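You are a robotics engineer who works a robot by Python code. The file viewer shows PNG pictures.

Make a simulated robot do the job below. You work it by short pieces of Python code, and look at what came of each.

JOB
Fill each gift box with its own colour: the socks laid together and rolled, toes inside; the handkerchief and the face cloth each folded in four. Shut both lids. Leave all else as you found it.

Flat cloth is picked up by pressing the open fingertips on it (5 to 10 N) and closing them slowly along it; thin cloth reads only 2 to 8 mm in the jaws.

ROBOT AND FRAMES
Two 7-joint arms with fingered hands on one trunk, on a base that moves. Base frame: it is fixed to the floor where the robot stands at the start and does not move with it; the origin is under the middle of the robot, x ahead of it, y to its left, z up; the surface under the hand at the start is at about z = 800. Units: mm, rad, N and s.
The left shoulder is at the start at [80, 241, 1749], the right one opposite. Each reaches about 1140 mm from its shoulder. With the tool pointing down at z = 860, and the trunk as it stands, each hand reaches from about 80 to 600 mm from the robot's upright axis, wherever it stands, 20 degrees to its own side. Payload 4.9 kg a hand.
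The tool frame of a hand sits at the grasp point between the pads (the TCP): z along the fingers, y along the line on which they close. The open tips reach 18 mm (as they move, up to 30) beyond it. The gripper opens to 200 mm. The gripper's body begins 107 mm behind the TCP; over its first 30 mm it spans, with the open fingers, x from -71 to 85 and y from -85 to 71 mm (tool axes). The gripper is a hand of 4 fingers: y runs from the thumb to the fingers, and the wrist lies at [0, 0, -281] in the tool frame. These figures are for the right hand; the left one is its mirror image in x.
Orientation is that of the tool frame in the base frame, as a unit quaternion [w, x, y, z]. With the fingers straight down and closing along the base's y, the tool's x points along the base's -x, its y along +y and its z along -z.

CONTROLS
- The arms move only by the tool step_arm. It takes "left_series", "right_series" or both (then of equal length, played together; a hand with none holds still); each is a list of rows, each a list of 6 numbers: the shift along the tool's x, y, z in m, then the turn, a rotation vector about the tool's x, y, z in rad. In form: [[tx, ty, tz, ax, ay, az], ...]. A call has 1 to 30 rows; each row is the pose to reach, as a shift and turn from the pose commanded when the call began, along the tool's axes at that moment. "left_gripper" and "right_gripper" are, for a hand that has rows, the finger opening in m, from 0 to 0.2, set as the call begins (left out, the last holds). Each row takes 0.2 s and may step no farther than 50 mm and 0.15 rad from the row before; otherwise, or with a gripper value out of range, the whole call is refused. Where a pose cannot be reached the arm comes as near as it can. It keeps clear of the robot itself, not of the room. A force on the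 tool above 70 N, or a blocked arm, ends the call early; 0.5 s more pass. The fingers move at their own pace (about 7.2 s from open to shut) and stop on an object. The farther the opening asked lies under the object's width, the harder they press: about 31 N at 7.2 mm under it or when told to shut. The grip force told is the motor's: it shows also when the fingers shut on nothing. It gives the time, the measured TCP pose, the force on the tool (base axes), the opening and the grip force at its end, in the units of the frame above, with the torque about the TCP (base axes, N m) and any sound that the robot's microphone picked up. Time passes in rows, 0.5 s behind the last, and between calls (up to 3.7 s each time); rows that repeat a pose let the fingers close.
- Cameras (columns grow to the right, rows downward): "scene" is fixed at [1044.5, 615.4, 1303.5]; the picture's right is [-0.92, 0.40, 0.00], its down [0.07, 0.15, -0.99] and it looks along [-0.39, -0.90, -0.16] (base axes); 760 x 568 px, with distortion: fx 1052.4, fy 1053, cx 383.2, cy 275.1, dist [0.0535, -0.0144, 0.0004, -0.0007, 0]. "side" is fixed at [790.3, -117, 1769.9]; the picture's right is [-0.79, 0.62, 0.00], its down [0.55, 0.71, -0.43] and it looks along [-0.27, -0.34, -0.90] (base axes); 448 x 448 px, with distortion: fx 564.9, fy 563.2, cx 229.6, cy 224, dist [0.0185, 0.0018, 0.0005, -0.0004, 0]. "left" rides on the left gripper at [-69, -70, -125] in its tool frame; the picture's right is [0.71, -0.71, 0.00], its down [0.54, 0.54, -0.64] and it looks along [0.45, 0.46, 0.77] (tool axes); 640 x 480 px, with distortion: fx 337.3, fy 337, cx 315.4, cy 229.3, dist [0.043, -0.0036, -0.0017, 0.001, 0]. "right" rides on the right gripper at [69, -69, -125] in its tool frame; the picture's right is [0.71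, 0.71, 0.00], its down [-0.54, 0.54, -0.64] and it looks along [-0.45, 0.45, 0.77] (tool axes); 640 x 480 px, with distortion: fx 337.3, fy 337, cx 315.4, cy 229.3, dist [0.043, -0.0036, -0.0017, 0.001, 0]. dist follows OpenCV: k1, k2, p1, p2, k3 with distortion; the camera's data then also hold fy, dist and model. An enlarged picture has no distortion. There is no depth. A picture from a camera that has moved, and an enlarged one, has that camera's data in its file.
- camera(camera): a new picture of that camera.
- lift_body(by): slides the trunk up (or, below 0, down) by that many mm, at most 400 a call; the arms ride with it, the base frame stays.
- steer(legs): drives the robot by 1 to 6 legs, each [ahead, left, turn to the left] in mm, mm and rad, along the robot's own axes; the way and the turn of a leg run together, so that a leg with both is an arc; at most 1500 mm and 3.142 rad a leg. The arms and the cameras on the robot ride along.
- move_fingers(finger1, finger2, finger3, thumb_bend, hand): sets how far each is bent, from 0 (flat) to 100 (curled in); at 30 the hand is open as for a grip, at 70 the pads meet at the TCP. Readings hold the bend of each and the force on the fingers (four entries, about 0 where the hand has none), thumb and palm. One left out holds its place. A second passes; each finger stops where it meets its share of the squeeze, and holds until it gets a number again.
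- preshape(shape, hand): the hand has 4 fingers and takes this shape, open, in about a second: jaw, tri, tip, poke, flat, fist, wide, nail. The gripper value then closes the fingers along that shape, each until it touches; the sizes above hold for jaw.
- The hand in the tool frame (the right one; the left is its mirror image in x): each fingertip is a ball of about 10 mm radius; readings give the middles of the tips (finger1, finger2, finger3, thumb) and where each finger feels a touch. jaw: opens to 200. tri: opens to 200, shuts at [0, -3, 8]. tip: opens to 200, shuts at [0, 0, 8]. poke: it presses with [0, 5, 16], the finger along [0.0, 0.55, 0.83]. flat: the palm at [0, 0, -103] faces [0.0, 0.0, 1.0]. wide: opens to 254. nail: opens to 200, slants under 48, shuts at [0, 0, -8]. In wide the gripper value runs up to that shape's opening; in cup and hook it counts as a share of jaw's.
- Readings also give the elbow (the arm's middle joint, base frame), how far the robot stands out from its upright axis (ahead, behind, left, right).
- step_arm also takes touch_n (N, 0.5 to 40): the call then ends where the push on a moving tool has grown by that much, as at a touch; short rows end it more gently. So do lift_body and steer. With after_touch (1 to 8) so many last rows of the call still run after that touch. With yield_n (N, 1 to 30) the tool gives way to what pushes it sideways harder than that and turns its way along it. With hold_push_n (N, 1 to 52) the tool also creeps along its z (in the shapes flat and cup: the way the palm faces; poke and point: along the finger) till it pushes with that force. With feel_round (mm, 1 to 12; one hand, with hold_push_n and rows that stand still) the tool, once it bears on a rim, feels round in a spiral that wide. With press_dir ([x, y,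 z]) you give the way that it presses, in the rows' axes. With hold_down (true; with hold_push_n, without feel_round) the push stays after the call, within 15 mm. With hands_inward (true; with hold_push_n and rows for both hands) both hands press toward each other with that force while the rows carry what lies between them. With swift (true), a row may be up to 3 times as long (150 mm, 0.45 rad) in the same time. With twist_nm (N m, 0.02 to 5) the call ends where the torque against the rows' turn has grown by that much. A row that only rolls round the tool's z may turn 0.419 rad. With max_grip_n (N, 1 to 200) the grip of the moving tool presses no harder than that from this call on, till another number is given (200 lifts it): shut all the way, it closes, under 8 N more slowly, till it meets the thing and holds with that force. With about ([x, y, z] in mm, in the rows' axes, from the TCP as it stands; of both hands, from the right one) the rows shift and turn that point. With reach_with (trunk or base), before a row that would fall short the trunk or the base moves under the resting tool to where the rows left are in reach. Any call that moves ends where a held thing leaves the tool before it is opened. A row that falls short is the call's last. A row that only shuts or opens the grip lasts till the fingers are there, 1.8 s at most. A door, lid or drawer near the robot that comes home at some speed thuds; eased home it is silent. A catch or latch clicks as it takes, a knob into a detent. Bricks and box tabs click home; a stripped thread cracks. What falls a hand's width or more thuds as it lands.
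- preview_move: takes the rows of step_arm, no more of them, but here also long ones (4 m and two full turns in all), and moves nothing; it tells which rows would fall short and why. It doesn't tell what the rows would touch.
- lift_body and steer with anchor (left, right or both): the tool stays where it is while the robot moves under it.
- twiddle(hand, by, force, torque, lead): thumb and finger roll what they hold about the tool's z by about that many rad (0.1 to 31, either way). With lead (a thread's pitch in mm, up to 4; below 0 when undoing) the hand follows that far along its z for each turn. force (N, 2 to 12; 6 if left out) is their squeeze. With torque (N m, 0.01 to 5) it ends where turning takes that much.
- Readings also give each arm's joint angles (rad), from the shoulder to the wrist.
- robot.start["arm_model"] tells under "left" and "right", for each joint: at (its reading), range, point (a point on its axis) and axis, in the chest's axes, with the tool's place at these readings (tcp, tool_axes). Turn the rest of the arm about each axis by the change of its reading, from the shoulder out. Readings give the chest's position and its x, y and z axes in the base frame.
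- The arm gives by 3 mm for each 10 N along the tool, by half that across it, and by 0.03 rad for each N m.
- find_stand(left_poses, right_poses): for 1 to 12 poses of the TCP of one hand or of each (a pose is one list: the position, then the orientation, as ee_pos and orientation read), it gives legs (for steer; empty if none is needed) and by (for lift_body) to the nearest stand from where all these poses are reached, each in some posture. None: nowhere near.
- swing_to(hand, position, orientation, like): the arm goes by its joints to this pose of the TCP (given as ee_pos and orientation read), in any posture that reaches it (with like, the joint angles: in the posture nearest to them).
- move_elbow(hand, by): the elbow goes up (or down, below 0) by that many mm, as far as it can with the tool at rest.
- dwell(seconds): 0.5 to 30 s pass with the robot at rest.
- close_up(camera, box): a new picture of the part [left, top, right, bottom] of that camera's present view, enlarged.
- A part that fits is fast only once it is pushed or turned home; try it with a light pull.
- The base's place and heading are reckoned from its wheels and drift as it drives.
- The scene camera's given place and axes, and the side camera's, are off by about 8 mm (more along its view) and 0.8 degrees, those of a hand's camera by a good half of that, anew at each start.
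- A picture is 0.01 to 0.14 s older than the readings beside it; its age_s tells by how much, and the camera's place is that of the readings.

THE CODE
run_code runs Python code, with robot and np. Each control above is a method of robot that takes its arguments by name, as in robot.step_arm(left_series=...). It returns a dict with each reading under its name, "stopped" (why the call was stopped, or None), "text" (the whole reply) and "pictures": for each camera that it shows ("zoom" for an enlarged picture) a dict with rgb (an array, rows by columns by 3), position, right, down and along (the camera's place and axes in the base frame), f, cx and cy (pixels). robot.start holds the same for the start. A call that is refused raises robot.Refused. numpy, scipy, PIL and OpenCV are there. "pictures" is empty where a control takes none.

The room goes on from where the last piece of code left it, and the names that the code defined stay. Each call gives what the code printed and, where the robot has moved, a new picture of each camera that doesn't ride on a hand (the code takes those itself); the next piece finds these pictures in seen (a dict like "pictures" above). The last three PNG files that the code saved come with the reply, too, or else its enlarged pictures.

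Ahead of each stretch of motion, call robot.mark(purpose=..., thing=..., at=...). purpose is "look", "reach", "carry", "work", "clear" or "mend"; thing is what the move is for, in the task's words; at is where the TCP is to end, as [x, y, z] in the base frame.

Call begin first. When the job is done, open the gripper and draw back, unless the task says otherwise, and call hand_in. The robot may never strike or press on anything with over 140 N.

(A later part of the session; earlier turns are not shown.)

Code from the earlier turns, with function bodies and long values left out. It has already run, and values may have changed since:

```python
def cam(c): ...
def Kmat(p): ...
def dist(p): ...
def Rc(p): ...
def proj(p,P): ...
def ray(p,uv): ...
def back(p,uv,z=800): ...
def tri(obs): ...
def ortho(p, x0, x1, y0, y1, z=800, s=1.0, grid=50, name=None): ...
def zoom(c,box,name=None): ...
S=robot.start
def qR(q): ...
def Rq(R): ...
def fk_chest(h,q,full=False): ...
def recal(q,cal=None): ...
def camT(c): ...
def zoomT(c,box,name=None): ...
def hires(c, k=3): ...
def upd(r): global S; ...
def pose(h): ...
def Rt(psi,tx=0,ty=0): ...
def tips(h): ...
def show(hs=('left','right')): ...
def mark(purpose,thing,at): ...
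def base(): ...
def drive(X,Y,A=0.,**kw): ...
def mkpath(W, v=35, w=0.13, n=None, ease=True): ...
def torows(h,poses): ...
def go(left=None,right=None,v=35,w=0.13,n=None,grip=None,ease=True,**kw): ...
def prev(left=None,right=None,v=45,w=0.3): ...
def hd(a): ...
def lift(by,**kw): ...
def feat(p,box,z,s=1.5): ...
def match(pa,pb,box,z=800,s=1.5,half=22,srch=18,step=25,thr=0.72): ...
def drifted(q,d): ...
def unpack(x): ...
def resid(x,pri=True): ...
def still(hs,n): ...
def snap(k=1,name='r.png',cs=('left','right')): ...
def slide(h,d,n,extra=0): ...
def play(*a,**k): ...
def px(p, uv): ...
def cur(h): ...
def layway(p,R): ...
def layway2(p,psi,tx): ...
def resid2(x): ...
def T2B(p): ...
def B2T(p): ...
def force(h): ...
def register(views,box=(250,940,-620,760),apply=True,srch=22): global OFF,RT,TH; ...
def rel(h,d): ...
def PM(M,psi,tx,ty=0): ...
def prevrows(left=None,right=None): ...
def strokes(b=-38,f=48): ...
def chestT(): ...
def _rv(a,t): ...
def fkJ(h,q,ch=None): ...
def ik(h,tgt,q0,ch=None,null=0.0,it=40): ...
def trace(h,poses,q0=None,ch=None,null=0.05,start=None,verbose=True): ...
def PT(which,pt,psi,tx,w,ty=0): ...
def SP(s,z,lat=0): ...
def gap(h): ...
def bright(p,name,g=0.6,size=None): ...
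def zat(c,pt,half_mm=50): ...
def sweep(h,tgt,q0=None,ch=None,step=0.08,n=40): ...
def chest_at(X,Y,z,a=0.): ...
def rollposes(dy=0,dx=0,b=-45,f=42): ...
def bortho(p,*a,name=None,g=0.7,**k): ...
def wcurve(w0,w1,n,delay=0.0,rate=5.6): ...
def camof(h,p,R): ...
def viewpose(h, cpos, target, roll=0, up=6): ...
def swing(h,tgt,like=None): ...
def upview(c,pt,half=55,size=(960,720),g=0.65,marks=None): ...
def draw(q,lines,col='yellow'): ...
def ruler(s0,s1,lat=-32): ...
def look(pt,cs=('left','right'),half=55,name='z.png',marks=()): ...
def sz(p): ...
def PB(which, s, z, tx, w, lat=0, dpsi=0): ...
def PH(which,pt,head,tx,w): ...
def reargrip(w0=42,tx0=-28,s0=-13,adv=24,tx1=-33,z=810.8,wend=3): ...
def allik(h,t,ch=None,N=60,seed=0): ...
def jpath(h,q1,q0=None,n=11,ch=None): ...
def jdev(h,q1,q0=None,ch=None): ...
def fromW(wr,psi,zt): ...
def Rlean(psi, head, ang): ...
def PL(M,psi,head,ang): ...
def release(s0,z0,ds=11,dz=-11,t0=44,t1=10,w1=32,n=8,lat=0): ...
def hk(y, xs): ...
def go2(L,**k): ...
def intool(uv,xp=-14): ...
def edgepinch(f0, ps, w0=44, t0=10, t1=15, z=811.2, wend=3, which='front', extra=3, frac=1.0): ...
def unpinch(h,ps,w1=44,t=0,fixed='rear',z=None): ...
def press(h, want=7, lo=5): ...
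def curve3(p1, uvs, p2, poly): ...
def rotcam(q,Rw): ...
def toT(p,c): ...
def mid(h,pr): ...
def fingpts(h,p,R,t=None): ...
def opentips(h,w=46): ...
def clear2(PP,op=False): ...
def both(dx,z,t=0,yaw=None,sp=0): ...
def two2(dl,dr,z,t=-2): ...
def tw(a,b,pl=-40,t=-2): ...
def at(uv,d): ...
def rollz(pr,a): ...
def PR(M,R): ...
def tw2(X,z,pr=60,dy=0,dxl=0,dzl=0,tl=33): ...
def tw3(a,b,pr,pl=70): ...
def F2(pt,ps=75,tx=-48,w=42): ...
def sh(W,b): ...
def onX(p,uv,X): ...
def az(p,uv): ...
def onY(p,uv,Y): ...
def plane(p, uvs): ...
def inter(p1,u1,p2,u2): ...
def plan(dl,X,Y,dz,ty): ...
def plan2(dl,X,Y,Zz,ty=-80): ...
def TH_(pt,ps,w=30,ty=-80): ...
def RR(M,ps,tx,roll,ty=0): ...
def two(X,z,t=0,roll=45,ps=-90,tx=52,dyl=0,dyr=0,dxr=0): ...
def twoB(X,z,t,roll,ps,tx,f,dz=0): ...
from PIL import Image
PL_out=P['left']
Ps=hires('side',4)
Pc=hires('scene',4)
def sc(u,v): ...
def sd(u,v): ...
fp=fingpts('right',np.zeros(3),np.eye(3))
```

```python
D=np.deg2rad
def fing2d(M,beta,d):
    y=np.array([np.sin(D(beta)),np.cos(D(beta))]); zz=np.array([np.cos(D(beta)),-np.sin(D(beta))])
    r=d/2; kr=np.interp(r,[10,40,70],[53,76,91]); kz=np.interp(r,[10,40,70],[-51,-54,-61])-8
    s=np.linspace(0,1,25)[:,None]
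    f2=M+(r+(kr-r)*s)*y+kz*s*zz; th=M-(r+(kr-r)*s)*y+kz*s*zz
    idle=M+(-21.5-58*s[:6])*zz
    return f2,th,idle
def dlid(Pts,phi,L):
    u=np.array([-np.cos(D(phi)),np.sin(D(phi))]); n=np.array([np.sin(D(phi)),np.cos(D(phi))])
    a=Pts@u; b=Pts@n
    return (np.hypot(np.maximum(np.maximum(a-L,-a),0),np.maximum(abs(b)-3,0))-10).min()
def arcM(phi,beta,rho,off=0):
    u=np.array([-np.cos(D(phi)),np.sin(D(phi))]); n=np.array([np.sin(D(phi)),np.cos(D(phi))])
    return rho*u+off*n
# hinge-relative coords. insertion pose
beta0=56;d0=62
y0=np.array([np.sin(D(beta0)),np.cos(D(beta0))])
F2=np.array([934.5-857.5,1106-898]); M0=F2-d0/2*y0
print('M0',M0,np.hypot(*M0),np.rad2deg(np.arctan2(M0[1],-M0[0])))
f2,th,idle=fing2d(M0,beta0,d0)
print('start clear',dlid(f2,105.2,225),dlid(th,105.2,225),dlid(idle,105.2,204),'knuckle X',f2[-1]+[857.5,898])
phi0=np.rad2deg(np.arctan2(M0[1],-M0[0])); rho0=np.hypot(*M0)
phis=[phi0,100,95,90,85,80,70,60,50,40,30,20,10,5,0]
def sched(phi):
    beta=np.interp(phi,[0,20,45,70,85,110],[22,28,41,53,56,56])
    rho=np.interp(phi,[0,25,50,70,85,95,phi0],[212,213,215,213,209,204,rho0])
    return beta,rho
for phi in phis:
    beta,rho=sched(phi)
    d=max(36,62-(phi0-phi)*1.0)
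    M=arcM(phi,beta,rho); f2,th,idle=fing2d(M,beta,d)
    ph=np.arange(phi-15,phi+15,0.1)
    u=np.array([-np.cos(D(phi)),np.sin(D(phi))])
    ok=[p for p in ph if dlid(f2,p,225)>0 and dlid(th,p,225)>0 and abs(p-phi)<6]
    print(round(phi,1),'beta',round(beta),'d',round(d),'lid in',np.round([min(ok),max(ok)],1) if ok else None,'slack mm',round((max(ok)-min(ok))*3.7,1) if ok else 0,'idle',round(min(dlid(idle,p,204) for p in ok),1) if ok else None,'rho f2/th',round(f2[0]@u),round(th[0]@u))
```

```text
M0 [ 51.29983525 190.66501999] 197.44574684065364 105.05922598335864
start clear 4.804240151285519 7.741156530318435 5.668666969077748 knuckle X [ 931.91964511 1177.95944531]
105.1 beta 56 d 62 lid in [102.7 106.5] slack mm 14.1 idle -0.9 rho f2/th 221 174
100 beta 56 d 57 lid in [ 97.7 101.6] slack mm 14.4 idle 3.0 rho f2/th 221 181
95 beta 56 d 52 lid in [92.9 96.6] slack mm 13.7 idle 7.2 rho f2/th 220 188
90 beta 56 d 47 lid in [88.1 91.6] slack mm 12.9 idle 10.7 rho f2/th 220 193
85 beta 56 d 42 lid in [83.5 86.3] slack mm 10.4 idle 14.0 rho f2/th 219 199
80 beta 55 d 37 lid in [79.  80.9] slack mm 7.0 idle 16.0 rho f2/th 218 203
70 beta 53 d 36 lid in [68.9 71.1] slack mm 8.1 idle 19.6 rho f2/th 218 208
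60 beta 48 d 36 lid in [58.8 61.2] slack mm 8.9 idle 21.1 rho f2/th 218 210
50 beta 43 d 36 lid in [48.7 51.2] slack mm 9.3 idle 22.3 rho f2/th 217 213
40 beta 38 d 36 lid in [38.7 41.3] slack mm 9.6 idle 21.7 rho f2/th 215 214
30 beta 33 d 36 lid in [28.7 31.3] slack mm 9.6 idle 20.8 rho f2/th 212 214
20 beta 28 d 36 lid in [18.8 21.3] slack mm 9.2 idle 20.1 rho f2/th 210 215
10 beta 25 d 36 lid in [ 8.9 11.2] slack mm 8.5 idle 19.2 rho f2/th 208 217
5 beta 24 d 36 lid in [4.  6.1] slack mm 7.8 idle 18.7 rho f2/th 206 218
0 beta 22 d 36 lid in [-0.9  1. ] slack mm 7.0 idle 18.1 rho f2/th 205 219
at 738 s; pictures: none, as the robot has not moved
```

```python
HG={'left':(np.array([852.0,328.,898.]),1.4),'right':(np.array([857.5,-70.,898.]),1.2)}
def LP(h,M2,beta):
    H,ps=HG[h]; e=np.array([np.cos(D(ps)),np.sin(D(ps)),0])
    return PM(H+M2[0]*e+np.array([0,0,M2[1]]),ps,90-beta)
Mpre=np.array([926-857.5,1143-898])-31*y0
WL=[PM((728,372,1075),-62,14),PM((800,342,1128),-20,27),LP('left',Mpre,56)]
WR=[PM((600,-215,1085),-52,26),PM((770,-118,1128),-18,31),LP('right',Mpre,56)]
PP=mkpath({'left':WL,'right':WR},v=38,w=0.13)
print(type(PP),{k:len(v) for k,v in PP.items()})
def lidclear(h,poses,t=None):
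    H,ps=HG[h]; e=np.array([np.cos(D(ps)),np.sin(D(ps)),0]); out=[]
    for p,R in poses:
        F=fingpts(h,p,R,t)-H
        yy=F@np.array([-e[1],e[0],0]); Q=np.c_[F@e,F[:,2]]
        a=dlid(Q[abs(yy)<180],105.2,204) if (abs(yy)<180).any() else 99
        b=dlid(Q[abs(yy)<32],105.2,225) if (abs(yy)<32).any() else 99
        out.append(round(min(a,b)))
    return out
tt=np.array([[146,0,-13],[0,31,8],[-146,0,-13],[0,-31,8.]])
for h in PP: print(h,lidclear(h,PP[h],tt if h=='right' else tt*[-1,1,1]))
print(clear2(PP))
arcW={h:[LP(h,M0,56)]+[LP(h,arcM(p,*sched(p)),sched(p)[0]) for p in phis[1:]] for h in HG}
for h in HG:
    print(h); trace(h,list(PP[h])+arcW[h])
r=prev(WL+arcW['left'][::2],WR+arcW['right'][::2]); print(r['text'])
```

```text
<class 'dict'> {'left': 16, 'right': 16}
left [7, 11, 17, 22, 29, 34, 38, 42, 46, 49, 35, 21, 7, -6, -10, -2]
right [99, 99, 99, 99, 99, 99, 144, 127, 111, 90, 66, 43, 16, -6, -10, -2]
[562, 527, 494, 461, 430, 404, 377, 338, 300, 266, 238, 216, 195, 178, 171, 170]
left
0 [ 0.66  1.55 -1.97  1.54  1.46 -1.3  -0.59] mg 0.60 j3 e 0.000 el [ 449.  607. 1455.]
1 [ 0.66  1.54 -1.91  1.53  1.46 -1.39 -0.49] mg 0.62 j6 e 0.000 el [ 451.  604. 1452.]
2 [ 0.64  1.54 -1.88  1.5   1.48 -1.45 -0.4 ] mg 0.56 j6 e 0.000 el [ 455.  598. 1454.]
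3 [ 0.62  1.55 -1.86  1.48  1.51 -1.49 -0.32] mg 0.51 j6 e 0.000 el [ 460.  590. 1459.]
4 [ 0.6   1.57 -1.85  1.44  1.55 -1.53 -0.23] mg 0.48 j6 e 0.000 el [ 466.  580. 1467.]
5 [ 0.55  1.59 -1.86  1.37  1.61 -1.57 -0.16] mg 0.44 j6 e 0.000 el [ 475.  563. 1474.]
6 [ 0.5   1.6  -1.88  1.27  1.68 -1.61 -0.1 ] mg 0.40 j6 e 0.000 el [ 485.  541. 1481.]
7 [ 0.43  1.62 -1.9   1.14  1.76 -1.65 -0.06] mg 0.36 j6 e 0.000 el [ 496.  513. 1485.]
8 [ 0.35  1.62 -1.94  0.98  1.83 -1.69 -0.03] mg 0.32 j6 e 0.000 el [ 506.  481. 1486.]
9 [ 0.26  1.61 -1.98  0.78  1.9  -1.75 -0.02] mg 0.26 j6 e 0.000 el [ 515.  441. 1479.]
10 [ 0.14  1.56 -2.02  0.49  1.94 -1.83 -0.05] mg 0.18 j6 e 0.000 el [ 521.  385. 1457.]
11 [-0.05  1.48 -1.99  0.03  1.89 -1.94 -0.2 ] mg -0.00 j4 e 0.065 el [ 520.  359. 1445.]
12 [-0.05  1.49 -1.93  0.03  1.88 -1.97 -0.11] mg -0.00 j4 e 0.157 el [ 521.  363. 1448.]
13 [-0.04  1.5  -1.87  0.03  1.86 -2.   -0.02] mg -0.00 j4 e 0.257 el [ 521.  368. 1452.]
14 [-0.03  1.51 -1.81  0.03  1.84 -2.02  0.06] mg -0.01 j6 e 0.327 el [ 521.  372. 1455.]
15 [-0.02  1.51 -1.76  0.03  1.81 -2.03  0.09] mg -0.02 j6 e 0.361 el [ 521.  376. 1457.]
16 [-0.02  1.48 -1.72  0.03  1.78 -1.99  0.09] mg -0.00 j4 e 0.389 el [ 520.  377. 1442.]
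17 [-0.02  1.48 -1.69  0.03  1.74 -1.99  0.09] mg -0.00 j4 e 0.338 el [ 520.  378. 1439.]
18 [-0.02  1.48 -1.66  0.03  1.71 -2.    0.09] mg -0.00 j4 e 0.287 el [ 520.  378. 1438.]
19 [-0.02  1.47 -1.64  0.03  1.68 -2.    0.09] mg -0.00 j4 e 0.236 el [ 519.  378. 1435.]
20 [-0.02  1.46 -1.62  0.03  1.66 -2.01  0.09] mg -0.00 j4 e 0.185 el [ 519.  378. 1430.]
21 [-0.02  1.45 -1.6   0.03  1.65 -2.02  0.09] mg -0.01 j6 e 0.147 el [ 518.  378. 1425.]
22 [-0.02  1.42 -1.6   0.03  1.65 -2.04  0.09] mg -0.03 j6 e 0.078 el [ 516.  377. 1411.]
23 [-0.02  1.38 -1.62  0.03  1.67 -2.09  0.09] mg -0.08 j6 e 0.051 el [ 513.  377. 1393.]
24 [-0.02  1.34 -1.66  0.03  1.72 -2.12  0.09] mg -0.12 j6 e 0.037 el [ 509.  376. 1374.]
25 [-0.02  1.29 -1.7   0.03  1.77 -2.15  0.1 ] mg -0.15 j6 e 0.046 el [ 503.  376. 1353.]
26 [-0.02  1.24 -1.7   0.03  1.78 -2.18  0.1 ] mg -0.17 j6 e 0.075 el [ 497.  376. 1332.]
27 [-0.02  1.19 -1.68  0.03  1.76 -2.2   0.1 ] mg -0.20 j6 e 0.126 el [ 490.  376. 1314.]
28 [-0.02  1.16 -1.64  0.03  1.72 -2.19  0.1 ] mg -0.19 j6 e 0.174 el [ 483.  377. 1298.]
29 [-0.02  1.14 -1.6   0.03  1.69 -2.19  0.1 ] mg -0.18 j6 e 0.202 el [ 480.  377. 1291.]
30 [-0.02  1.13 -1.57  0.03  1.65 -2.18  0.09] mg -0.17 j6 e 0.236 el [ 477.  378. 1284.]
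right
0 [ 1.46  1.48 -1.95  1.95  1.74 -1.17  1.73] mg 0.40 j1 e 0.000 el [ 156. -556. 1423.]
1 [ 1.38  1.48 -1.89  1.89  1.8  -1.24  1.65] mg 0.49 j1 e 0.000 el [ 194. -547. 1425.]
2 [ 1.29  1.47 -1.84  1.82  1.84 -1.31  1.57] mg 0.58 j1 e 0.000 el [ 233. -534. 1425.]
3 [ 1.19  1.47 -1.8   1.73  1.88 -1.38  1.49] mg 0.63 j6 e 0.000 el [ 272. -517. 1426.]
4 [ 1.09  1.47 -1.77  1.63  1.92 -1.44  1.4 ] mg 0.57 j6 e 0.000 el [ 311. -495. 1429.]
5 [ 0.99  1.48 -1.76  1.53  1.95 -1.49  1.3 ] mg 0.51 j6 e 0.000 el [ 347. -470. 1434.]
6 [ 0.89  1.5  -1.76  1.41  1.99 -1.55  1.2 ] mg 0.46 j6 e 0.000 el [ 384. -439. 1442.]
7 [ 0.77  1.52 -1.77  1.26  2.02 -1.6   1.08] mg 0.41 j6 e 0.000 el [ 420. -401. 1450.]
8 [ 0.64  1.54 -1.8   1.1   2.06 -1.66  0.94] mg 0.35 j6 e 0.000 el [ 453. -355. 1457.]
9 [ 0.5   1.55 -1.84  0.89  2.1  -1.72  0.79] mg 0.28 j6 e 0.000 el [ 482. -301. 1460.]
10 [ 0.34  1.54 -1.9   0.63  2.12 -1.81  0.59] mg 0.20 j6 e 0.000 el [ 505. -233. 1454.]
11 [ 0.1   1.48 -1.93  0.16  2.09 -1.95  0.32] mg 0.06 j6 e 0.074 el [ 514. -185. 1448.]
12 [ 0.07  1.5  -1.91  0.16  2.05 -1.97  0.28] mg 0.04 j6 e 0.189 el [ 517. -172. 1453.]
13 [ 0.04  1.51 -1.88  0.16  2.   -1.99  0.23] mg 0.02 j6 e 0.306 el [ 518. -159. 1459.]
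14 [ 0.02  1.52 -1.85  0.16  1.94 -2.01  0.18] mg 0.00 j6 e 0.380 el [ 519. -151. 1462.]
15 [ 0.01  1.52 -1.82  0.16  1.9  -2.01  0.15] mg -0.01 j6 e 0.412 el [ 519. -148. 1464.]
16 [ 0.01  1.49 -1.79  0.16  1.85 -1.98  0.14] mg 0.03 j6 e 0.438 el [ 518. -149. 1449.]
17 [ 0.02  1.49 -1.76  0.16  1.83 -1.98  0.14] mg 0.03 j6 e 0.385 el [ 518. -150. 1446.]
18 [ 0.02  1.48 -1.74  0.16  1.8  -1.99  0.14] mg 0.02 j6 e 0.332 el [ 518. -151. 1444.]
19 [ 0.02  1.48 -1.72  0.16  1.78 -1.99  0.14] mg 0.02 j6 e 0.279 el [ 518. -151. 1441.]
20 [ 0.02  1.47 -1.7   0.16  1.76 -1.99  0.14] mg 0.01 j6 e 0.227 el [ 517. -151. 1437.]
21 [ 0.02  1.46 -1.7   0.16  1.76 -2.01  0.14] mg 0.00 j6 e 0.187 el [ 517. -151. 1432.]
22 [ 0.02  1.43 -1.71  0.16  1.77 -2.03  0.14] mg -0.02 j6 e 0.115 el [ 515. -151. 1420.]
23 [ 0.02  1.4  -1.74  0.16  1.81 -2.07  0.14] mg -0.06 j6 e 0.087 el [ 513. -151. 1404.]
24 [ 0.02  1.35 -1.8   0.16  1.87 -2.11  0.14] mg -0.10 j6 e 0.071 el [ 509. -150. 1386.]
25 [ 0.02  1.31 -1.85  0.16  1.92 -2.13  0.15] mg -0.13 j6 e 0.076 el [ 505. -150. 1367.]
26 [ 0.02  1.26 -1.86  0.16  1.94 -2.16  0.15] mg -0.15 j6 e 0.096 el [ 499. -150. 1346.]
27 [ 0.02  1.21 -1.85  0.16  1.93 -2.19  0.16] mg -0.18 j6 e 0.144 el [ 492. -151. 1326.]
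28 [ 0.02  1.17 -1.81  0.16  1.9  -2.18  0.16] mg -0.17 j6 e 0.191 el [ 485. -152. 1308.]
29 [ 0.02  1.15 -1.77  0.16  1.85 -2.18  0.16] mg -0.17 j6 e 0.219 el [ 481. -153. 1299.]
30 [ 0.03  1.14 -1.73  0.16  1.81 -2.17  0.16] mg -0.17 j6 e 0.252 el [ 478. -154. 1292.]
left hand would fall short: row 10, 11, 12, 13, 14, 15, 16, 17, 18, 19, 20, 21, 22, 23 (row 10: the arm is stretched; short by 26.0 mm and 0.087 rad; no clear posture reaches the last pose from here; it does with the base 100.0 mm ahead and 0.0 to the left and the trunk moved by -300.0; with reach_with the robot looks for a place from which the rows are in reach)
right hand would fall short: row 10, 11, 12, 13, 14, 15, 16, 17, 18, 19, 20, 21, 22, 23 (row 10: the arm is stretched; short by 30.0 mm and 0.052 rad; no clear posture reaches the last pose from here; it does with the base 100.0 mm ahead and 0.0 to the left and the trunk moved by -300.0; with reach_with the robot looks for a place from which the rows are in reach)
left fingertips at the last pose, as now bent (base frame): [[688.0, -16.0, 899.0], [728.0, 39.0, 859.0], [738.0, 105.0, 898.0], [699.0, 51.0, 937.0]]
right fingertips
left hand would fall short: row 10, 11, 12, 13, 14, 15, 16, 17, 18, 19, 20, 21, 22, 23 (row 10: the arm is stretched; short by 26.0 mm and 0.087 rad; no clear posture reaches the last pose from here; it does with the base 100.0 mm ahead and 0.0 to the left and the trunk moved by -300.0; with reach_with the robot looks for a place from which the rows are in reach)
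right hand would fall short: row 10, 11, 12, 13, 14, 15, 16, 17, 18, 19, 20, 21, 22, 23 (row 10: the arm is stretched; short by 30.0 mm and 0.052 rad; no clear posture reaches the last pose from here; it does with the base 100.0 mm ahead and 0.0 to the left and the trunk moved by -300.0; with reach_with the robot looks for a place from which the rows are in reach)
left fingertips at the last pose, as now bent (base frame): [[688.0, -16.0, 899.0], [728.0, 39.0, 859.0], [738.0, 105.0, 898.0], [699.0, 51.0, 937.0]]
right fingertips at the last pose, as now bent (base frame): [[635.0, -195.0, 906.0], [569.0, -326.0, 877.0], [524.0, -465.0, 906.0], [553.0, -320.0, 919.0]]
at 738 s; pictures: scene, side
```

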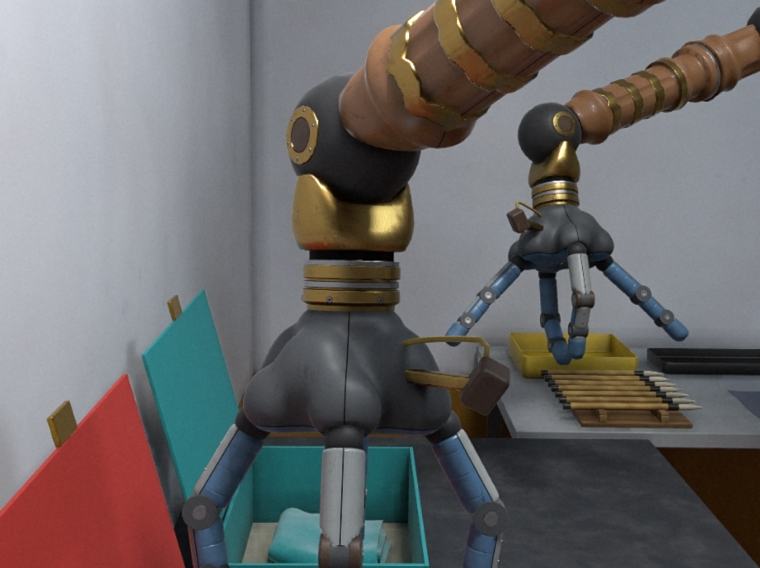

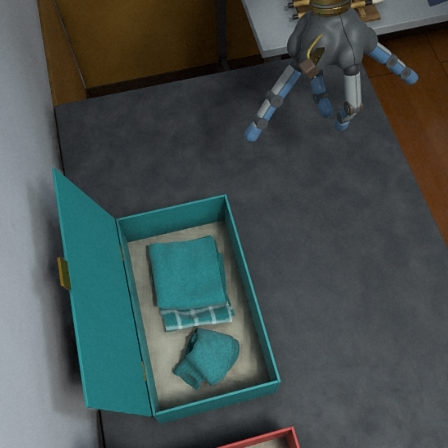

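```python
def LP(h,M2,beta):
    H,ps=HG[h]; e=np.array([np.cos(D(ps)),np.sin(D(ps)),0])
    return PM(H+M2[0]*e+np.array([0,0,M2[1]]),ps,-(90-beta))
WL=[PM((728,372,1075),-62,-3),PM((800,342,1128),-20,-22),LP('left',Mpre,56)]
WR=[PM((600,-215,1085),-52,3),PM((770,-118,1128),-18,-21),LP('right',Mpre,56)]
PP=mkpath({'left':WL,'right':WR},v=38,w=0.13)
for h in PP: print(h,lidclear(h,PP[h],tt if h=='right' else tt*[-1,1,1]))
print(clear2(PP))
arcW={h:[LP(h,M0,56)]+[LP(h,arcM(p,*sched(p)),sched(p)[0]) for p in phis[1:]] for h in HG}
for h in HG:
    print(h); trace(h,list(PP[h])+arcW[h])
r=prev(WL+arcW['left'][::2],WR+arcW['right'][::2]); print(r['text'][:600])
```

```text
left [7, 12, 18, 25, 32, 40, 47, 53, 59, 64, 66, 60, 40, 22, 17, 19]
right [99, 99, 99, 99, 99, 168, 154, 140, 127, 115, 104, 87, 52, 24, 17, 19]
[564, 532, 500, 468, 438, 414, 390, 357, 321, 288, 260, 235, 209, 186, 173, 169]
left
0 [ 0.69  1.55 -1.96  1.55  1.46 -1.28 -0.6 ] mg 0.61 j3 e 0.000 el [ 443.  616. 1453.]
1 [ 0.73  1.52 -1.88  1.57  1.46 -1.32 -0.53] mg 0.64 j2 e 0.000 el [ 433.  629. 1444.]
2 [ 0.76  1.51 -1.82  1.58  1.47 -1.34 -0.45] mg 0.66 j2 e 0.000 el [ 425.  639. 1440.]
3 [ 0.78  1.5  -1.78  1.59  1.48 -1.35 -0.36] mg 0.65 j6 e 0.000 el [ 418.  646. 1437.]
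4 [ 0.8   1.49 -1.74  1.6   1.49 -1.36 -0.27] mg 0.65 j6 e 0.000 el [ 413.  653. 1435.]
5 [ 0.83  1.48 -1.71  1.64  1.47 -1.33 -0.15] mg 0.67 j6 e 0.000 el [ 405.  662. 1432.]
6 [ 0.84  1.47 -1.68  1.66  1.43 -1.31 -0.02] mg 0.69 j2 e 0.000 el [ 399.  667. 1429.]
7 [ 0.85  1.46 -1.66  1.68  1.39 -1.29  0.11] mg 0.71 j2 e 0.000 el [ 397.  669. 1425.]
8 [ 0.85  1.45 -1.63  1.68  1.35 -1.27  0.24] mg 0.72 j2 e 0.000 el [ 396.  669. 1420.]
9 [ 0.85  1.43 -1.61  1.69  1.29 -1.26  0.37] mg 0.74 j2 e 0.000 el [ 396.  667. 1413.]
10 [ 0.84  1.41 -1.59  1.69  1.22 -1.24  0.5 ] mg 0.76 j2 e 0.000 el [ 397.  665. 1405.]
11 [ 0.83  1.39 -1.59  1.68  1.14 -1.23  0.62] mg 0.78 j2 e 0.000 el [ 402.  657. 1397.]
12 [ 0.79  1.37 -1.58  1.66  1.05 -1.22  0.73] mg 0.79 j6 e 0.000 el [ 410.  646. 1389.]
13 [ 0.75  1.35 -1.57  1.62  0.95 -1.22  0.85] mg 0.79 j6 e 0.000 el [ 420.  630. 1381.]
14 [ 0.72  1.34 -1.56  1.58  0.88 -1.21  0.93] mg 0.79 j6 e 0.000 el [ 428.  617. 1374.]
15 [ 0.7   1.32 -1.55  1.55  0.85 -1.22  0.96] mg 0.79 j6 e 0.000 el [ 432.  610. 1370.]
16 [ 0.68  1.28 -1.57  1.5   0.81 -1.17  0.95] mg 0.84 j6 e 0.000 el [ 432.  600. 1350.]
17 [ 0.71  1.28 -1.57  1.56  0.8  -1.2   0.97] mg 0.81 j6 e 0.000 el [ 424.  610. 1349.]
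18 [ 0.74  1.27 -1.57  1.62  0.78 -1.23  0.99] mg 0.78 j6 e 0.000 el [ 417.  620. 1348.]
19 [ 0.77  1.27 -1.58  1.69  0.77 -1.26  1.02] mg 0.75 j6 e 0.000 el [ 409.  629. 1346.]
20 [ 0.79  1.27 -1.59  1.75  0.76 -1.28  1.04] mg 0.72 j6 e 0.000 el [ 401.  638. 1344.]
21 [ 0.83  1.26 -1.61  1.82  0.72 -1.3   1.08] mg 0.71 j6 e 0.000 el [ 391.  647. 1339.]
22 [ 0.89  1.23 -1.66  1.94  0.64 -1.32  1.15] mg 0.63 j4 e 0.000 el [ 370.  663. 1326.]
23 [ 0.97  1.18 -1.75  2.06  0.46 -1.32  1.23] mg 0.51 j4 e 0.000 el [ 340.  677. 1302.]
24 [ 1.04  1.12 -1.86  2.14  0.27 -1.31  1.29] mg 0.42 j4 e 0.000 el [ 308.  685. 1273.]
25 [ 1.12  1.05 -1.99  2.18  0.05 -1.28  1.33] mg 0.39 j4 e 0.000 el [ 272.  687. 1240.]
26 [ 1.2   0.97 -2.12  2.17 -0.19 -1.23  1.39] mg 0.40 j4 e 0.000 el [ 235.  683. 1209.]
27 [ 1.27  0.91 -2.25  2.11 -0.42 -1.16  1.47] mg 0.32 j3 e 0.000 el [ 203.  675. 1184.]
28 [ 1.3   0.87 -2.33  2.03 -0.58 -1.11  1.57] mg 0.23 j3 e 0.000 el [ 187.  666. 1168.]
29 [ 1.3   0.85 -2.37  1.98 -0.66 -1.09  1.63] mg 0.20 j3 e 0.000 el [ 184.  660. 1162.]
30 [ 1.3   0.83 -2.39  1.92 -0.73 -1.07  1.69] mg 0.17 j3 e 0.000 el [ 182.  653. 1154.]
right
0 [ 1.46  1.49 -1.95  1.99  1.69 -1.15  1.79] mg 0.40 j1 e 0.000 el [ 156. -557. 1430.]
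1 [ 1.38  1.52 -1.91  2.    1.65 -1.19  1.79] mg 0.49 j1 e 0.000 el [ 195. -549. 1444.]
2 [ 1.29  1.53 -1.87  1.99  1.61 -1.24  1.79] mg 0.58 j4 e 0.000 el [ 233. -537. 1452.]
3 [ 1.2   1.54 -1.83  1.97  1.57 -1.3   1.77] mg 0.60 j4 e 0.000 el [ 271. -520. 1458.]
4 [ 1.1   1.56 -1.8   1.93  1.53 -1.35  1.74] mg 0.61 j2 e 0.000 el [ 308. -500. 1464.]
5 [ 1.05  1.56 -1.78  1.92  1.47 -1.36  1.7 ] mg 0.61 j2 e 0.000 el [ 329. -487. 1466.]
6 [ 0.99  1.56 -1.76  1.9   1.42 -1.37  1.65] mg 0.60 j2 e 0.000 el [ 350. -471. 1468.]
7 [ 0.93  1.56 -1.75  1.87  1.36 -1.37  1.6 ] mg 0.60 j2 e 0.000 el [ 370. -454. 1469.]
8 [ 0.88  1.56 -1.74  1.84  1.3  -1.37  1.54] mg 0.60 j2 e 0.000 el [ 388. -438. 1469.]
9 [ 0.83  1.56 -1.73  1.81  1.24 -1.36  1.47] mg 0.61 j2 e 0.000 el [ 402. -422. 1467.]
10 [ 0.79  1.55 -1.73  1.78  1.17 -1.35  1.4 ] mg 0.62 j2 e 0.000 el [ 414. -409. 1463.]
11 [ 0.76  1.52 -1.72  1.73  1.1  -1.31  1.32] mg 0.64 j2 e 0.000 el [ 424. -396. 1453.]
12 [ 0.72  1.5  -1.7   1.67  1.05 -1.25  1.22] mg 0.67 j2 e 0.000 el [ 433. -382. 1441.]
13 [ 0.69  1.46 -1.69  1.6   0.99 -1.18  1.11] mg 0.70 j2 e 0.000 el [ 440. -370. 1428.]
14 [ 0.67  1.44 -1.67  1.55  0.95 -1.13  1.03] mg 0.73 j2 e 0.000 el [ 443. -363. 1416.]
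15 [ 0.67  1.41 -1.65  1.53  0.93 -1.12  0.98] mg 0.75 j2 e 0.000 el [ 443. -360. 1407.]
16 [ 0.65  1.35 -1.66  1.47  0.88 -1.08  0.96] mg 0.81 j2 e 0.000 el [ 444. -350. 1381.]
17 [ 0.68  1.35 -1.64  1.53  0.86 -1.12  0.98] mg 0.82 j2 e 0.000 el [ 436. -361. 1378.]
18 [ 0.71  1.34 -1.63  1.6   0.84 -1.16  1.  ] mg 0.83 j2 e 0.000 el [ 427. -371. 1374.]
19 [ 0.74  1.33 -1.63  1.66  0.82 -1.19  1.02] mg 0.82 j6 e 0.000 el [ 419. -381. 1370.]
20 [ 0.77  1.32 -1.63  1.72  0.81 -1.22  1.04] mg 0.79 j6 e 0.000 el [ 410. -390. 1366.]
21 [ 0.8   1.3  -1.64  1.79  0.76 -1.24  1.07] mg 0.77 j6 e 0.000 el [ 399. -400. 1358.]
22 [ 0.87  1.27 -1.68  1.92  0.67 -1.26  1.14] mg 0.65 j4 e 0.000 el [ 377. -418. 1343.]
23 [ 0.95  1.21 -1.76  2.04  0.49 -1.27  1.21] mg 0.53 j4 e 0.000 el [ 347. -433. 1315.]
24 [ 1.02  1.14 -1.86  2.13  0.29 -1.26  1.27] mg 0.44 j4 e 0.000 el [ 313. -442. 1283.]
25 [ 1.11  1.06 -1.98  2.16  0.07 -1.23  1.31] mg 0.40 j4 e 0.000 el [ 274. -444. 1247.]
26 [ 1.2   0.98 -2.11  2.15 -0.17 -1.17  1.36] mg 0.41 j4 e 0.000 el [ 234. -440. 1213.]
27 [ 1.28  0.91 -2.24  2.1  -0.41 -1.09  1.44] mg 0.33 j3 e 0.000 el [ 199. -432. 1185.]
28 [ 1.31  0.86 -2.32  2.02 -0.57 -1.04  1.54] mg 0.25 j3 e 0.000 el [ 182. -423. 1169.]
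29 [ 1.31  0.85 -2.35  1.97 -0.65 -1.02  1.6 ] mg 0.21 j3 e 0.000 el [ 178. -417. 1162.]
30 [ 1.31  0.82 -2.38  1.91 -0.73 -1.    1.67] mg 0.19 j3 e 0.000 el [ 176. -410. 1155.]
every row is in reach
left fingertips at the last pose, as now bent (base frame): [[688.0, -16.0, 899.0], [728.0, 39.0, 937.0], [738.0, 105.0, 898.0], [699.0, 51.0, 860.0]]
right fingertips at the last pose, as now bent (base frame): [[598.0, -180.0, 906.0], [569.0, -326.0, 919.0], [488.0, -451.0, 906.0], [553.0, -320.0, 876.0]]
every row is in reach
left fingertips at the last pose, as now bent (base frame): [[688.0, -16.0, 899.0], [728.0, 39.0, 937.0], [738.0, 105.0, 898.0], [699.0, 51.0, 860.0]]
right fingertips at the last pose, as now bent (base frame): [[598.0, -180.0, 906.0], [569.0, -326.0, 919.0], [488.0, -451.0, 906.0], [553.0, -320.0, 876.0]]
at 738 s; pictures: scene, side
```

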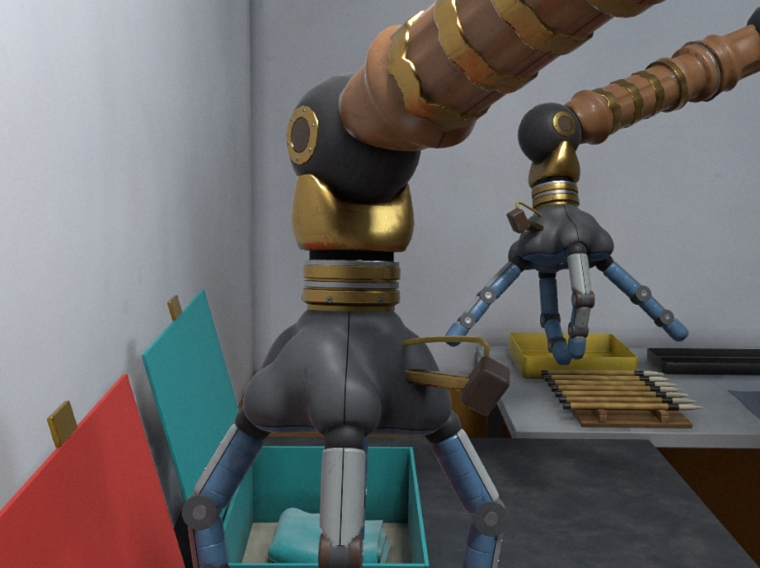

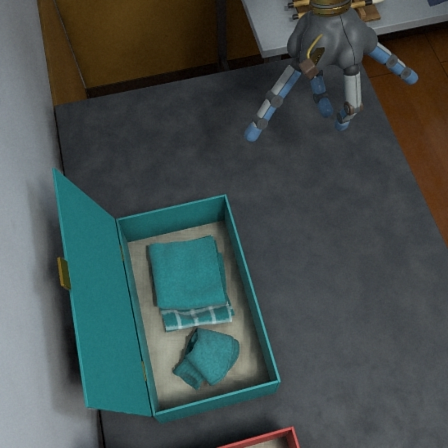

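```python
print({k:(np.round(v,3) if k!='rgb' else v.shape) for k,v in PL_out.items() if not isinstance(v,(str,dict))})
p1,R1=pose('left')
Tt=np.array([[-65.6,-0.3,7.3],[0.0,24.9,6.8],[65.6,0.0,8.6],[-0.8,-26.8,6.8]])
Tw=np.array([[683.19165052,360.41454639,867.07896838],[749.34327219,339.17626392,856.5173251],[814.34743151,363.90437482,865.98251406],[747.38152556,385.5448935,879.31275756]])
from scipy.spatial.transform import Rotation as Rot
R0=Rot.align_vectors(Tw-Tw.mean(0),Tt-Tt.mean(0))[0].as_matrix(); p0=Tw.mean(0)-R0@Tt.mean(0)
print(p0)
Pold=dict(PL_out)
dR=R0@R1.T
for k in ('right','down','along'): Pold[k]=dR@np.array(PL_out[k])
Pold['position']=p0+dR@(np.array(PL_out['position'])-p1)
im=np.array(Image.open('l.png').convert('RGB'))
import cv2
K=np.array([[337.3,0,315.4],[0,337,229.3],[0,0,1]]); 
Kn=np.array([[PL_out['f'],0,PL_out['cx']],[0,PL_out['f'],PL_out['cy']],[0,0,1]])
mx,my=cv2.initUndistortRectifyMap(K,np.array([0.043,-0.0036,-0.0017,0.001,0]),None,Kn,PL_out['rgb'].shape[1::-1],cv2.CV_32FC1)
Pold['rgb']=cv2.remap(im,mx,my,cv2.INTER_CUBIC)
Image.fromarray(Pold['rgb'][:1000,400:1500]).save('a.png')
Image.fromarray(PL_out['rgb'][:1000,400:1500]).save('b.png')
```

```text
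{'position': array([ 646.222,  439.296, 1145.708]), 'right': array([0.705, 0.701, 0.105]), 'down': array([ 0.535, -0.623,  0.57 ]), 'along': array([ 0.465, -0.346, -0.815]), 'rgb': (1440, 1920, 3), 'f': np.float64(1011.9), 'cx': np.float64(947.2), 'cy': np.float64(688.9)}
[748.84701901 358.52015058 873.6       ]
at 738 s; pictures: a.png, b.png
```

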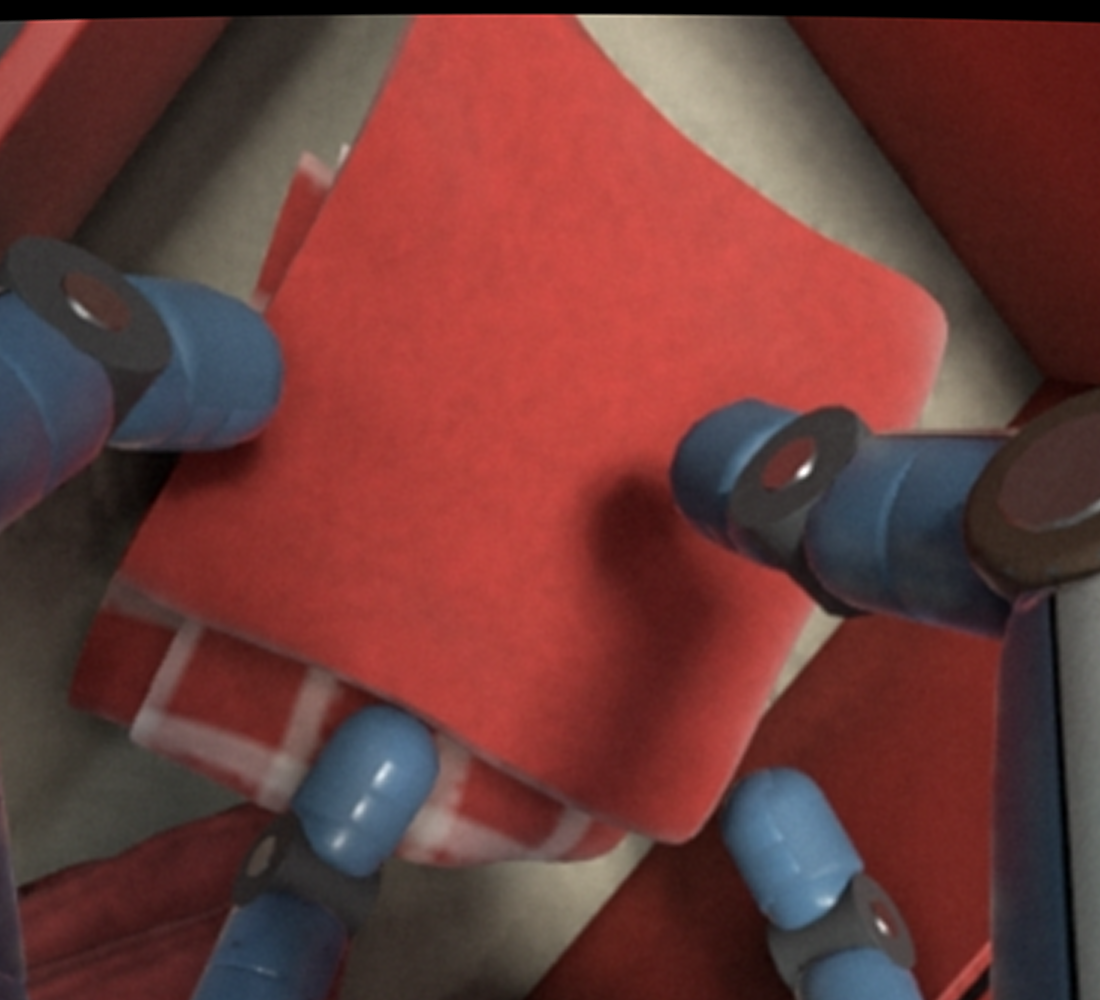

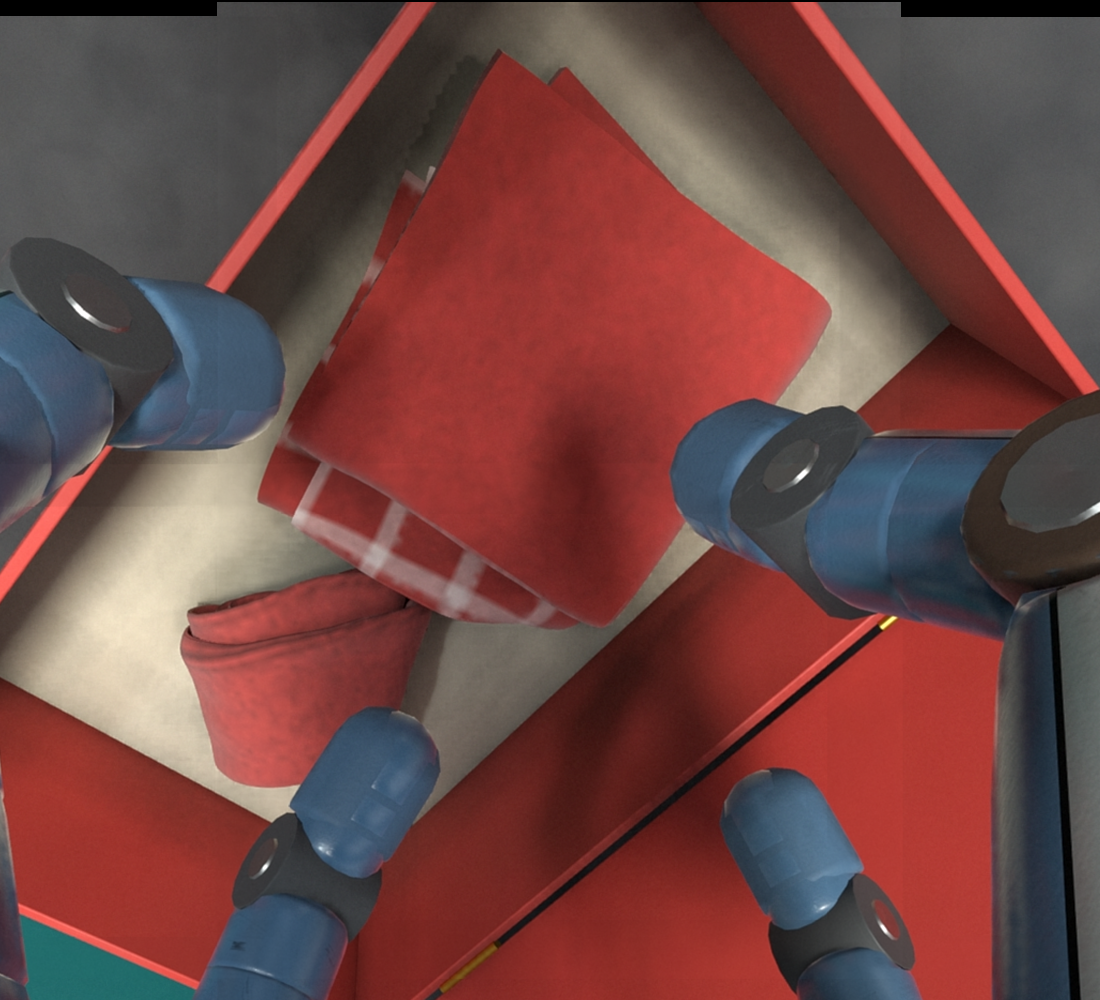

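```python
def T2(a,b): 
    r=tri([(Pold,(a[0]+400,a[1])),(PL_out,(b[0]+400,b[1]))]); return np.round(r[0],1),r[1]
for n,a,b in [('hanky front corner',(70,703),(259,499)),('hanky stripe',(138,738),(298,520)),('hanky cross1',(283,778),(376,556)),('hanky cross2',(434,832),(456,597)),('hanky far corner',(303,155),(406,171)),('face c1',(118,578),(287,430)),('face c2',(688,838),(606,625)),('face c3',(944,320),(830,311)),('floor corner',(1040,380),(952,325))]:
    print(n,T2(a,b))
```

```text
hanky front corner (array([704.7, 286.5, 806.7]), array([0.1, 0.1]))
hanky stripe (array([723.5, 281.3, 789.3]), array([0.2, 0.2]))
hanky cross1 (array([743.9, 303.8, 825.4]), array([0.4, 0.4]))
hanky cross2 (array([766.4, 319.2, 849. ]), array([0.8, 0.8]))
hanky far corner (array([674.7, 401.1, 803. ]), array([0.1, 0.1]))
face c1 (array([695.8, 315.8, 813.2]), array([0.1, 0.1]))
face c2 (array([804.9, 350. , 861.9]), array([0.1, 0.1]))
face c3 (array([788.2, 465.4, 835.1]), array([1.8, 1.8]))
floor corner (array([842.4, 495.7, 798.8]), array([0.6, 0.6]))
at 738 s; pictures: none, as the robot has not moved
```

```python
Image.fromarray(Pc['rgb'][1900:,880:1780]).resize((1350,558),Image.LANCZOS).save('a.png')
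z=robot.close_up(camera='left',box=[210,130,370,250])
Image.fromarray(z['pictures']['zoom']['rgb']).resize((1280,960),Image.LANCZOS).save('b.png')
for uv in [(1170,2032),(1230,2045),(1100,2150),(1078,2215),(1500,2080)]:
    o,dv=None,None
    print(uv,[np.round(back(Pc,uv,zz)[0]) for zz in (820,835,850)])
```

```text
(1170, 2032) [array([ 814., -258.,  820.]), array([ 811., -220.,  835.]), array([ 808., -182.,  850.])]
(1230, 2045) [array([ 795., -248.,  820.]), array([ 792., -210.,  835.]), array([ 790., -172.,  850.])]
(1100, 2150) [array([ 827., -168.,  820.]), array([ 823., -132.,  835.]), array([820., -96., 850.])]
(1078, 2215) [array([ 829., -123.,  820.]), array([825., -88., 835.]), array([821., -54., 850.])]
(1500, 2080) [array([ 712., -221.,  820.]), array([ 712., -183.,  835.]), array([ 712., -146.,  850.])]
at 738 s; pictures: a.png, b.png
```

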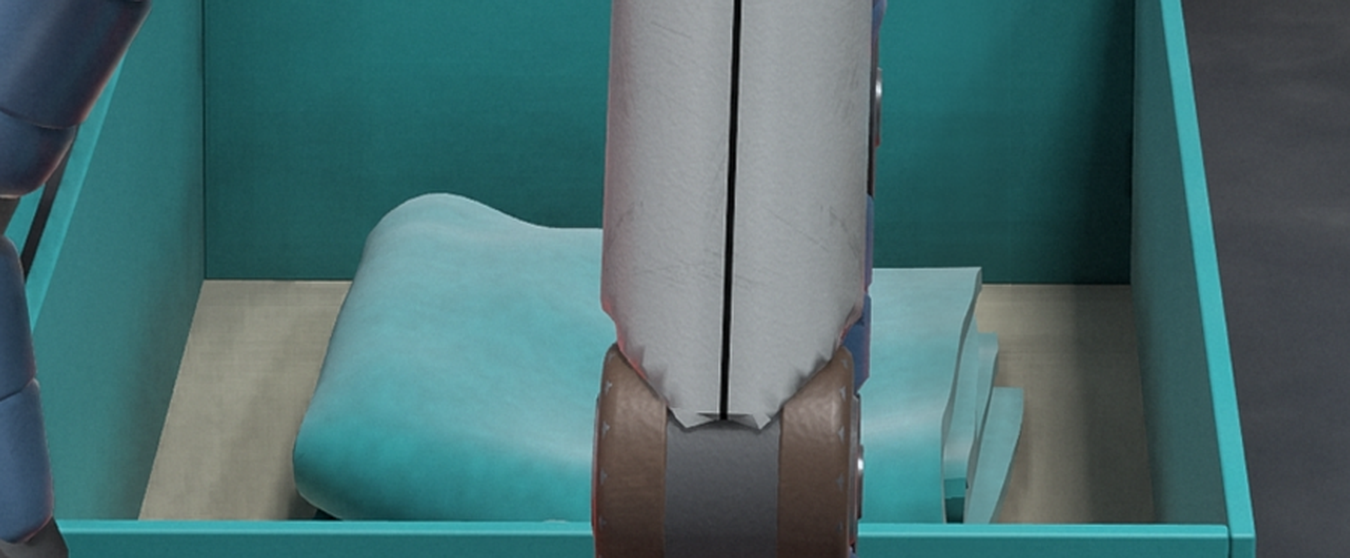

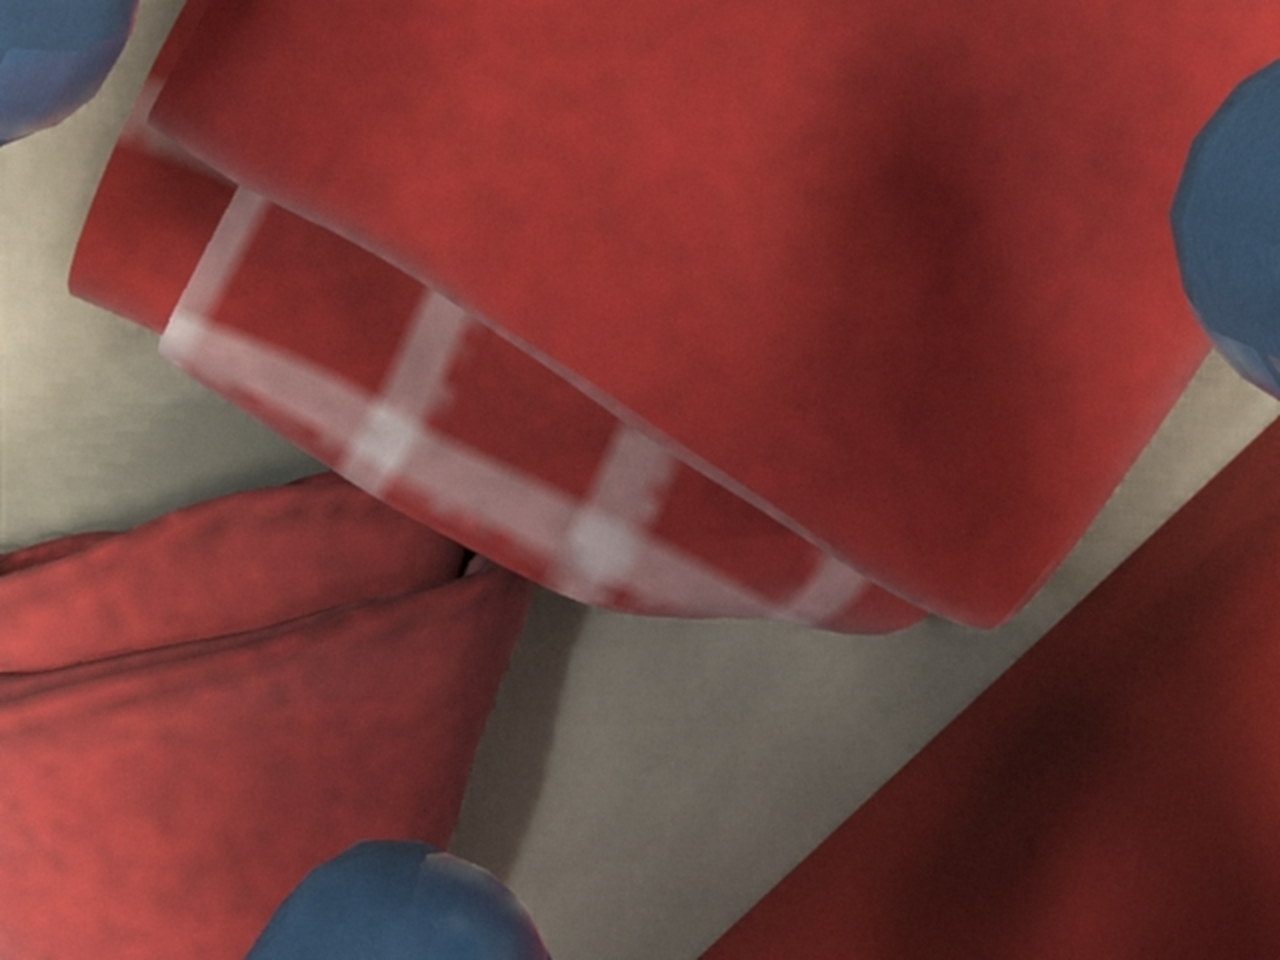

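```python
W1=[PM((742,384,945),-62,5),PM((751,384,905),-46,2),PM((751,384,868),-45,2)]
W2=[PM((751,384,836),-45,2)]
PP=mkpath({'left':W1+W2},v=20,w=0.13)
def boxclear(poses):
    out=[]
    for p,R in poses:
        F=fingpts('left',p,R)
        xf=656+(F[:,1]-250)*(-5/190); xb=851+(F[:,1]-163)*(-8/332)
        dz=np.maximum(F[:,2]-896,0)
        dd=np.minimum(np.minimum(np.hypot(np.maximum(F[:,0]-xf,0),dz),np.hypot(np.maximum(xb-F[:,0],0),dz)),np.hypot(np.maximum(493-F[:,1],0),dz))
        out.append(round(dd.min()-13))
    return out
print(boxclear(PP['left']),lidclear('left',PP['left']))
r=prev(W1+W2,None); ok='every row' in r['text']; print(ok)
if ok and min(boxclear(PP['left']))>8 and min(lidclear('left',PP['left']))>8:
    mark('work','pat the red face cloth flat',(751,384,844))
    go(left=W1,v=32,w=0.14); show(['left'])
    r=go(left=W2,v=8,touch_n=6); show(['left']); print(tips('left'))
    P=snap(2)
```

```text
[82, 68, 56, 47, 39, 34, 31, 27, 22, 18, 17] [65, 55, 48, 43, 39, 37, 36, 31, 26, 23, 21]
every row is in reach
left fingertips at the last pose, as now bent (base frame): [[778.0, 32.0, 836.0], [854.0, 18.0, 834.0], [900.0, 80.0, 835.0], [824.0, 96.0, 837.0]]
True
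t 740.7 stopped None
left [750.7 383.9 875.7] psi -44.9 z [-0.04  0.02 -1.  ] F [-0.9 -0.  -0.3] w 63.0 gf 0.1 ff [0.1, 0.0, 0.0, 0.1, 0.2, 0.0]
   tips [[-65.6, -0.3, 7.3], [0.0, 41.4, 8.3], [65.6, 0.0, 8.6], [-0.3, -41.8, 8.4]] q [0.59, 1.356, -2.054, 1.197, 1.536, -1.086, -0.11] el [ 452.  569. 1367.]
t 742.6 stopped None
left [750.5 383.7 844.2] psi -44.9 z [-0.03  0.02 -1.  ] F [0.4 0.9 2.7] w 63.0 gf 0.0 ff [0.1, 0.1, 0.1, 0.0, 0.1, 0.0]
   tips [[-64.7, -0.6, 8.1], [0.0, 41.4, 8.3], [65.6, 0.0, 8.6], [-0.3, -41.8, 8.4]] q [0.569, 1.3, -2.054, 1.131, 1.513, -1.063, -0.138] el [ 450.  558. 1344.]
[[704.10303213 338.51059403 836.55785389]
 [779.47971522 354.73322319 834.25308726]
 [796.45963144 430.41839094 835.17386284]
 [720.37770325 413.20448516 837.47856467]]
at 743 s; pictures: scene, side, r.png
```

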